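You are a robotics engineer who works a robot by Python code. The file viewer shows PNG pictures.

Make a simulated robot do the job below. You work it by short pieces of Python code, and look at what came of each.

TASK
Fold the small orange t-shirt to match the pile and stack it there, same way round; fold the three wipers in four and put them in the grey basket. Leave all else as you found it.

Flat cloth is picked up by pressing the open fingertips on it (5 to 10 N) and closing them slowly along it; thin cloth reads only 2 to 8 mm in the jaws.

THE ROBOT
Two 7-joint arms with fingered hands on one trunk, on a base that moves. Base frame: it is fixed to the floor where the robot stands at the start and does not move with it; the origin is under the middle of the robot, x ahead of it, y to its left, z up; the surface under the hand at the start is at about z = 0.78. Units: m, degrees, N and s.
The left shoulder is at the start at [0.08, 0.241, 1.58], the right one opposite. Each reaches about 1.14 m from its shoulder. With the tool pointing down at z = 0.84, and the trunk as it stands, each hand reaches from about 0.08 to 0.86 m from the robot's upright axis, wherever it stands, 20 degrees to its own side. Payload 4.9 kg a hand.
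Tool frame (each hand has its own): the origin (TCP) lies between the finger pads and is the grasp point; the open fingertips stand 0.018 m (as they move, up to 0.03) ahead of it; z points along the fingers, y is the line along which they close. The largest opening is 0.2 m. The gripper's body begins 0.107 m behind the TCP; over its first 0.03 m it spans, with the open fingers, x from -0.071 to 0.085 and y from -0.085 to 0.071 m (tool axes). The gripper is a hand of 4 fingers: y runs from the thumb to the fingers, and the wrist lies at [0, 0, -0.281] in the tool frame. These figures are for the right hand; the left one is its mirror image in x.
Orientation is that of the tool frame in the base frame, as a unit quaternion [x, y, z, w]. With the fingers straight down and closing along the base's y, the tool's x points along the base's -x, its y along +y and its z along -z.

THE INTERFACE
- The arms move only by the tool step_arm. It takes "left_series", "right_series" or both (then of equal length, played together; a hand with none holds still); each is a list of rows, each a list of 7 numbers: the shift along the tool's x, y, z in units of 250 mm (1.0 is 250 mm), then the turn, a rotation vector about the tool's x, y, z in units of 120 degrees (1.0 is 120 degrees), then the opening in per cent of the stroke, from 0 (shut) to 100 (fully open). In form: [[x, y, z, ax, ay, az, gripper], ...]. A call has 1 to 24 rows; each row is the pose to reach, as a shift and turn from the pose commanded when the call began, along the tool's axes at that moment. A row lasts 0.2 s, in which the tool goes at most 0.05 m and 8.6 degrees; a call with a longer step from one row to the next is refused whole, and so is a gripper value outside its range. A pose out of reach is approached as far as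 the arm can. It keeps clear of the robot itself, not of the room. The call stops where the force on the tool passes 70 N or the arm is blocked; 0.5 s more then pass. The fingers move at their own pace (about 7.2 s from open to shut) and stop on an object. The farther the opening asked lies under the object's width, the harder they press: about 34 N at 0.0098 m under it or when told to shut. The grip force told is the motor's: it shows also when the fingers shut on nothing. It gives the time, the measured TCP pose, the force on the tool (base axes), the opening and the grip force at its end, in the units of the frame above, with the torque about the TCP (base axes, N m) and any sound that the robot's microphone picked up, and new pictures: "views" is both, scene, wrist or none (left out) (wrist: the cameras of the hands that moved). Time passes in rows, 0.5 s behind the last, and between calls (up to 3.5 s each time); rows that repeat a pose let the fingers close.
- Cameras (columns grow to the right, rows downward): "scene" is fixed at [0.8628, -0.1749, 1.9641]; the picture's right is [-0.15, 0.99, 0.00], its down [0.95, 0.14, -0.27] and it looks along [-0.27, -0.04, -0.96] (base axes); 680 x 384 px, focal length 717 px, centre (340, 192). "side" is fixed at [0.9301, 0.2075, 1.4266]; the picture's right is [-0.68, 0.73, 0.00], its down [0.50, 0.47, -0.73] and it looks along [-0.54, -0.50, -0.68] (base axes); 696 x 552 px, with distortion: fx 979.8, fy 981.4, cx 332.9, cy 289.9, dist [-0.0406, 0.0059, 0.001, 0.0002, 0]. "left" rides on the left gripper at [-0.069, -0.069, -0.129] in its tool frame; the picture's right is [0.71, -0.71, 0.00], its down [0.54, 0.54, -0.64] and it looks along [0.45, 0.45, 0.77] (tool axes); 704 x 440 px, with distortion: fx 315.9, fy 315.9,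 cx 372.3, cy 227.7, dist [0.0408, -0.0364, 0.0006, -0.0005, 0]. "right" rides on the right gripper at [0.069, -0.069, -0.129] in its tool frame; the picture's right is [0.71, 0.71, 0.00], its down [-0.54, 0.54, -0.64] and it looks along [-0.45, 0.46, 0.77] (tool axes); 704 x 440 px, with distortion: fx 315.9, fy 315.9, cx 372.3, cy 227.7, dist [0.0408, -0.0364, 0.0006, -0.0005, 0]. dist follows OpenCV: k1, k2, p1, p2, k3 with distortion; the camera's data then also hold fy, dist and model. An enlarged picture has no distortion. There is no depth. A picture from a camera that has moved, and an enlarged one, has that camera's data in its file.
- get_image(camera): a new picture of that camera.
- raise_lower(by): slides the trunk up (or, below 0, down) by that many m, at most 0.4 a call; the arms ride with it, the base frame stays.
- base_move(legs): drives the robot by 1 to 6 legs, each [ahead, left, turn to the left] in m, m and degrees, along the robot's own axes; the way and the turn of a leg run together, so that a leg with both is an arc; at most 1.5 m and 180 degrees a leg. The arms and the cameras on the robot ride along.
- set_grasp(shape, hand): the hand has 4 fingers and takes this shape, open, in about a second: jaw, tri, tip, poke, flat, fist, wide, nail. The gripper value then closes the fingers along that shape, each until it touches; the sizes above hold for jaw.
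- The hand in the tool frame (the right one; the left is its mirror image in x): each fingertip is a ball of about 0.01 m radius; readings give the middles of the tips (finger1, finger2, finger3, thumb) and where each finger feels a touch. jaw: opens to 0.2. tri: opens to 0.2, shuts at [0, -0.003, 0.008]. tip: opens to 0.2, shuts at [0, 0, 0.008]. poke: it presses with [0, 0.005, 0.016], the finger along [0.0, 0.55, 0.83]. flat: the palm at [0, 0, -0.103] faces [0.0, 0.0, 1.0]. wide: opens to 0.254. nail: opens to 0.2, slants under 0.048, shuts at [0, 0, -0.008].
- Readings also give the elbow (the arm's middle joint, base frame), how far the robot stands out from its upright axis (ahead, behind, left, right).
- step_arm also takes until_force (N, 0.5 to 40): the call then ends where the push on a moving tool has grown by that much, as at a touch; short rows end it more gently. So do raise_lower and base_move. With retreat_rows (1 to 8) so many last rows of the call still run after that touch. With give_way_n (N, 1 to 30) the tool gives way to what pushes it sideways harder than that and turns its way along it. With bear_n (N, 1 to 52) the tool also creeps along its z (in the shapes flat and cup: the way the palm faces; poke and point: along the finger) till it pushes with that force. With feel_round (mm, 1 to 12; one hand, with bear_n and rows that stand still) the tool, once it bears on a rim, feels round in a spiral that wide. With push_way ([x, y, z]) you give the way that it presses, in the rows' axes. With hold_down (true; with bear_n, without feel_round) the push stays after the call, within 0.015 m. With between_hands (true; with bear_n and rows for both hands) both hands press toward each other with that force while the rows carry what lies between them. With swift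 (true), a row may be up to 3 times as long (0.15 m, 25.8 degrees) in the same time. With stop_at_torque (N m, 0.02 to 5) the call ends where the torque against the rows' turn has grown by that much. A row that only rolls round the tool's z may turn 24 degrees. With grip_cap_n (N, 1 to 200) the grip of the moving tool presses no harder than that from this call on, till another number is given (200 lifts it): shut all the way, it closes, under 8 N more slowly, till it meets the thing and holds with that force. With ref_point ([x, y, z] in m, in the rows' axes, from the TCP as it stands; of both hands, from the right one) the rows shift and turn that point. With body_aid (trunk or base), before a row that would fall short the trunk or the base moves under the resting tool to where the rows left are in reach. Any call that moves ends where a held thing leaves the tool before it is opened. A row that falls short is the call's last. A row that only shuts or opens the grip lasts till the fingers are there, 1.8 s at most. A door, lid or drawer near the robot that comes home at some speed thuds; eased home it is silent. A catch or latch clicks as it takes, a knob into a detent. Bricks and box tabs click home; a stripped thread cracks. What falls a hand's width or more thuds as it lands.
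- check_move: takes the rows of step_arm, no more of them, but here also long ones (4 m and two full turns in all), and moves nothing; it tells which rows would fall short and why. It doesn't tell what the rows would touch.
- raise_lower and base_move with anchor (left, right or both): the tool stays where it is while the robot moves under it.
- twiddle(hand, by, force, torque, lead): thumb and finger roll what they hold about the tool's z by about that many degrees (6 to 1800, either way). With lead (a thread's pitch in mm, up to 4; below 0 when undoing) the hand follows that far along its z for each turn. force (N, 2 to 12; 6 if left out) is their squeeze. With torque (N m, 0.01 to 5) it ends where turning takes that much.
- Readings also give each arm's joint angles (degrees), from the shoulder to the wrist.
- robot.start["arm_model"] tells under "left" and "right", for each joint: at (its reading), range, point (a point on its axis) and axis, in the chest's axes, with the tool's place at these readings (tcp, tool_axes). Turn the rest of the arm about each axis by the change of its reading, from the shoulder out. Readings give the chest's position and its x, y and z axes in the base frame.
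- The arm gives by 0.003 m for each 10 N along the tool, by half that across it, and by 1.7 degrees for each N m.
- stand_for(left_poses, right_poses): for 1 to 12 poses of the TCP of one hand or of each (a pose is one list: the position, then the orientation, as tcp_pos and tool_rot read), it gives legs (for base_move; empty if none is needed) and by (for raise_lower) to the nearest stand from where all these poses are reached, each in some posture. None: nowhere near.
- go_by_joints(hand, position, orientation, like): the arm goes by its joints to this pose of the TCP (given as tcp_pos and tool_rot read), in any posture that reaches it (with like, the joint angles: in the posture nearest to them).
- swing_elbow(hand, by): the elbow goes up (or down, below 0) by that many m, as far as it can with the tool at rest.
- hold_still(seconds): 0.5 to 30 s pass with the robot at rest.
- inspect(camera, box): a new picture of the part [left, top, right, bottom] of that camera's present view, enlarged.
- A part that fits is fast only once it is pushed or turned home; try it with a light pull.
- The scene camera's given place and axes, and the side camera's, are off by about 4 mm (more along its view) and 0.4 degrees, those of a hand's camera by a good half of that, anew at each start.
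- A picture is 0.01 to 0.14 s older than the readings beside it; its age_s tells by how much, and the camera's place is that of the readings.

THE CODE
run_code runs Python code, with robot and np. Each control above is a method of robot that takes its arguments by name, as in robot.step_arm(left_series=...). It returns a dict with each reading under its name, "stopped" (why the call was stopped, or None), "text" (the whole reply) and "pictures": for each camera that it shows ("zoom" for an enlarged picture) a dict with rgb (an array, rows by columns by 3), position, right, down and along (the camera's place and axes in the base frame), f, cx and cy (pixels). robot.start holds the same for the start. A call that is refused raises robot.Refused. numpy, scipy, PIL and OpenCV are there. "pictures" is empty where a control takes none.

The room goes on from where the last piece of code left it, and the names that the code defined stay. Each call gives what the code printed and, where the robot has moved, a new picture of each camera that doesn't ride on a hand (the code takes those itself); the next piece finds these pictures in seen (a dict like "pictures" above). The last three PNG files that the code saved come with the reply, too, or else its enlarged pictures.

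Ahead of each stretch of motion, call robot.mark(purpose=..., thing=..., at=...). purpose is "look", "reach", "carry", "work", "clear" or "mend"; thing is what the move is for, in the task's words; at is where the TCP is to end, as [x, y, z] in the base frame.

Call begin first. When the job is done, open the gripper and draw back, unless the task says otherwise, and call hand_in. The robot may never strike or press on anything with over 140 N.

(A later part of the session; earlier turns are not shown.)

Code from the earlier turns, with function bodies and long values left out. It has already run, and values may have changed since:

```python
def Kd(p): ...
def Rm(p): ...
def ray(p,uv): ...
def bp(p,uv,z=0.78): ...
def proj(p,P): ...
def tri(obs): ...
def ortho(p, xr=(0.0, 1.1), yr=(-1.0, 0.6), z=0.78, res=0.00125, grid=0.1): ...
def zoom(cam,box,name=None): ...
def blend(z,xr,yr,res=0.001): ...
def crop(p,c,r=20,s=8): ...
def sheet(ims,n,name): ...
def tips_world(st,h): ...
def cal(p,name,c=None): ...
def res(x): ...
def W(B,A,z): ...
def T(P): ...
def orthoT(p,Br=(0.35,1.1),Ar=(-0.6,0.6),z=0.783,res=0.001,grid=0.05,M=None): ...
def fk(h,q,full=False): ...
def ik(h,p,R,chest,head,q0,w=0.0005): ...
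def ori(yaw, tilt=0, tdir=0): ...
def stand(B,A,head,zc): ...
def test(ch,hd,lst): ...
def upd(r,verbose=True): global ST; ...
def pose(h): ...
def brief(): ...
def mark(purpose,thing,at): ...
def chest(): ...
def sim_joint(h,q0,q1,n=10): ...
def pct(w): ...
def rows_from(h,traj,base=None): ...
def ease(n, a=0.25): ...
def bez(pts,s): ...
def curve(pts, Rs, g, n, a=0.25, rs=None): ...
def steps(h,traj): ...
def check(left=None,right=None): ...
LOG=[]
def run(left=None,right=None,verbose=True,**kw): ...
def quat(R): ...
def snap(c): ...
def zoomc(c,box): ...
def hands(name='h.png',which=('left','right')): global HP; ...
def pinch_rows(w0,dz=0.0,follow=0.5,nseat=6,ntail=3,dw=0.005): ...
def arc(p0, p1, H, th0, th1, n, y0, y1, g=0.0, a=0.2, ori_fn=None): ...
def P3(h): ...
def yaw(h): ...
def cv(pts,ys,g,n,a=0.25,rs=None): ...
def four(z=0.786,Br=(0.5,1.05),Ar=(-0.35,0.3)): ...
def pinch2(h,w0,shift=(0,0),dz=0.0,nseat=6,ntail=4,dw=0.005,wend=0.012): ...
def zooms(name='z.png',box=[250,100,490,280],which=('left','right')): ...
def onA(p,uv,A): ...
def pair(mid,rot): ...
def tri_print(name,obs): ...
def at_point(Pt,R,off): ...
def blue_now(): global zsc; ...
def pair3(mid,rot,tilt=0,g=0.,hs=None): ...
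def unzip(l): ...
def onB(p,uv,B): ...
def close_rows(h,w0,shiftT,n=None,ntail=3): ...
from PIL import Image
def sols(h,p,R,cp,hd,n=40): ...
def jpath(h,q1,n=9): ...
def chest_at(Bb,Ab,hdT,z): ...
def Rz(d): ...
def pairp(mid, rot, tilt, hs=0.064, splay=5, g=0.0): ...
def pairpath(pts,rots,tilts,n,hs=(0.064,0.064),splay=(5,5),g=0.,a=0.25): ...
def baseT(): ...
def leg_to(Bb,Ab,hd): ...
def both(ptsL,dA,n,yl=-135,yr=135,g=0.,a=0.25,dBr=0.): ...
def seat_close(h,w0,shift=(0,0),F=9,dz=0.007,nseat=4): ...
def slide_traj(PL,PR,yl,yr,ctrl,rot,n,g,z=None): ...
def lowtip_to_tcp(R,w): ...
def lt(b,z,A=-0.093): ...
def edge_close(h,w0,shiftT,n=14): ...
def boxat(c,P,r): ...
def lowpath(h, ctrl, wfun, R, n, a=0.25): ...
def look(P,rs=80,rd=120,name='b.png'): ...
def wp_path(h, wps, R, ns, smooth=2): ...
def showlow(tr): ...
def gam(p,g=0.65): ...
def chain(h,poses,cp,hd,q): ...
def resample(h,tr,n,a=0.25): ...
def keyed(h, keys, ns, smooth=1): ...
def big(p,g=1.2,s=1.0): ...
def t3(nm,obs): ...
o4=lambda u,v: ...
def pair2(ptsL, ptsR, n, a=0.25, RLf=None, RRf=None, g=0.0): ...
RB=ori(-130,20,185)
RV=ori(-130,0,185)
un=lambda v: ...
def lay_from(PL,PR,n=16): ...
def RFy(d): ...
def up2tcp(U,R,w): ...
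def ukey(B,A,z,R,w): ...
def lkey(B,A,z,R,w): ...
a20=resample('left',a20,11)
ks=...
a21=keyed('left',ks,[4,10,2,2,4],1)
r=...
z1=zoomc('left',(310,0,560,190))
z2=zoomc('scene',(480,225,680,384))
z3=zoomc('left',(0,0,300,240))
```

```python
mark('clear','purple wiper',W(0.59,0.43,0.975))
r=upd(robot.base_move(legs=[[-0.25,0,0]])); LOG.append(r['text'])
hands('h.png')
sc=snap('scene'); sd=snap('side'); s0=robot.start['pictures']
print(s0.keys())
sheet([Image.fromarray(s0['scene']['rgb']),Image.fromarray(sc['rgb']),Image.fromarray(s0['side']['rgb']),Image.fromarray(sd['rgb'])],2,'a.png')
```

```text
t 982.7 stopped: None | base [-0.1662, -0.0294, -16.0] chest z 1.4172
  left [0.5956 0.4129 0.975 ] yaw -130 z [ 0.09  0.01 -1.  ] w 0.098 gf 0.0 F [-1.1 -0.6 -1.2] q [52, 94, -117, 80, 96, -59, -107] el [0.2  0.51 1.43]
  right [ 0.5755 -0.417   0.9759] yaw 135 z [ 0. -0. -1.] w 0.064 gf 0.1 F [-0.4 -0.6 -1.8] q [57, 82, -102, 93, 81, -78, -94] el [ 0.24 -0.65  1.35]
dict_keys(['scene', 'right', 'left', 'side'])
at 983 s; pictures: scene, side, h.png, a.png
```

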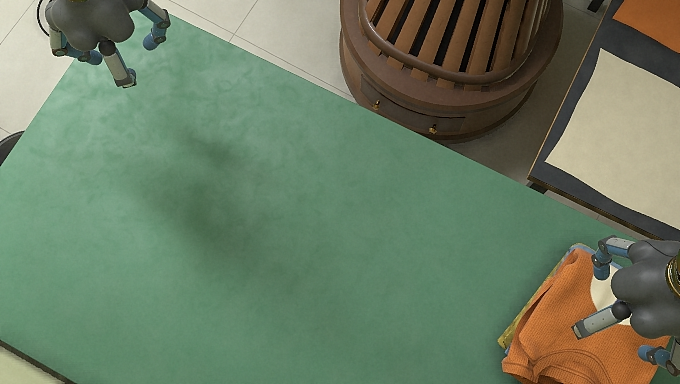

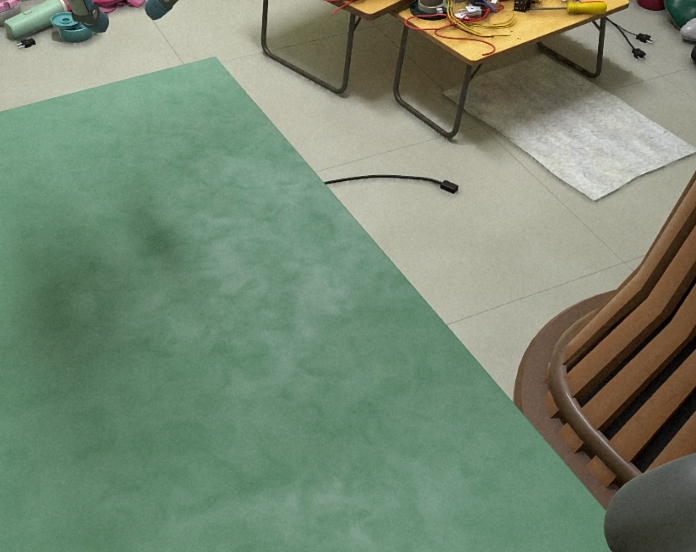

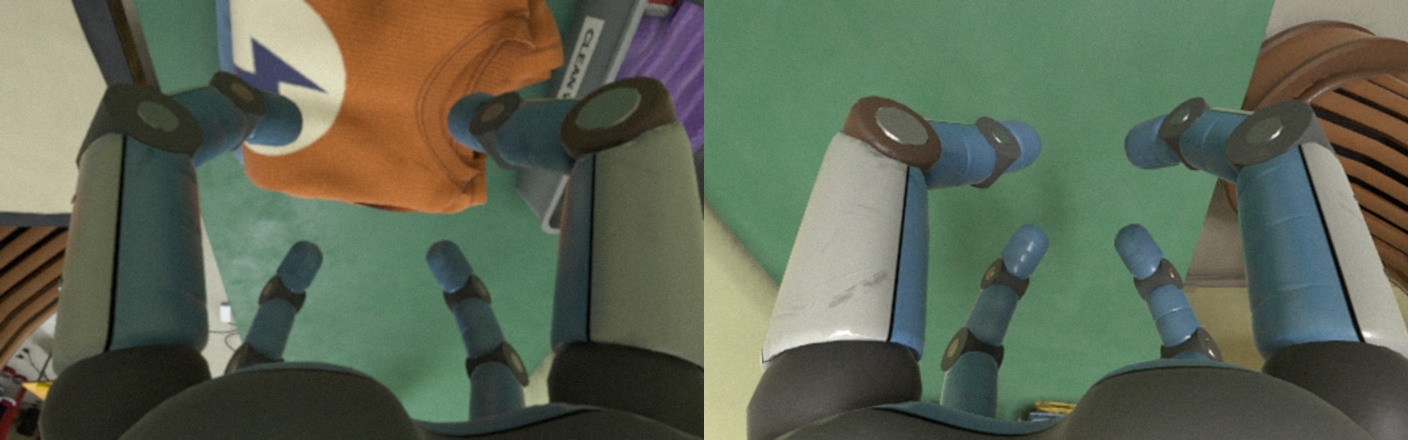

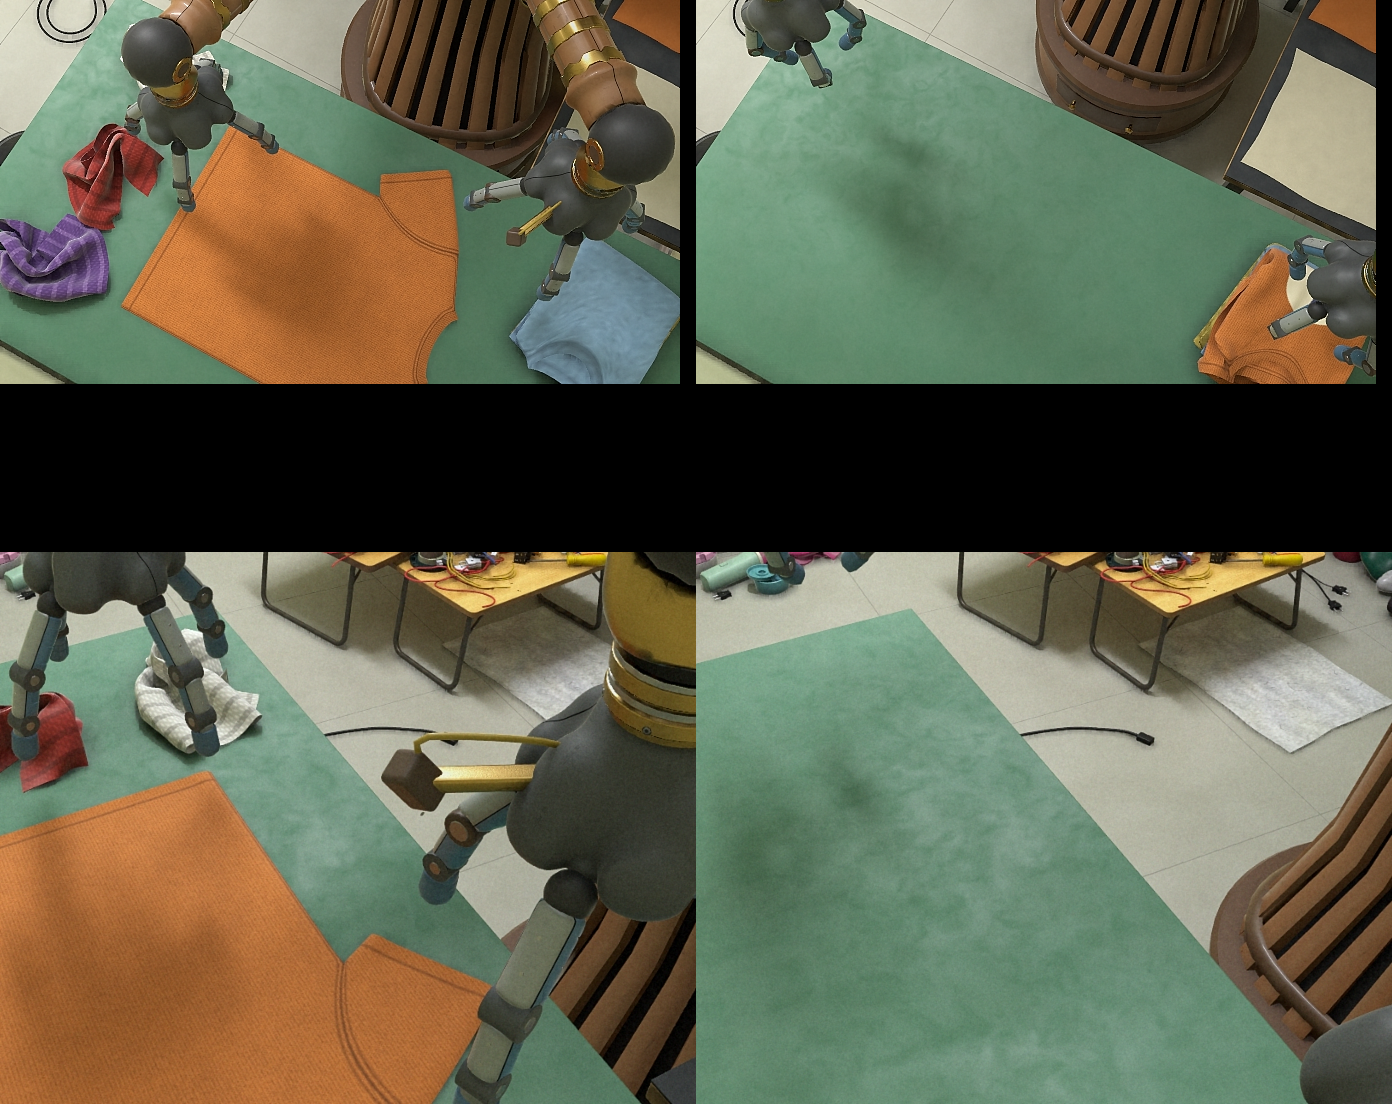

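Request:
hand_in()

```text
Handed in.
```

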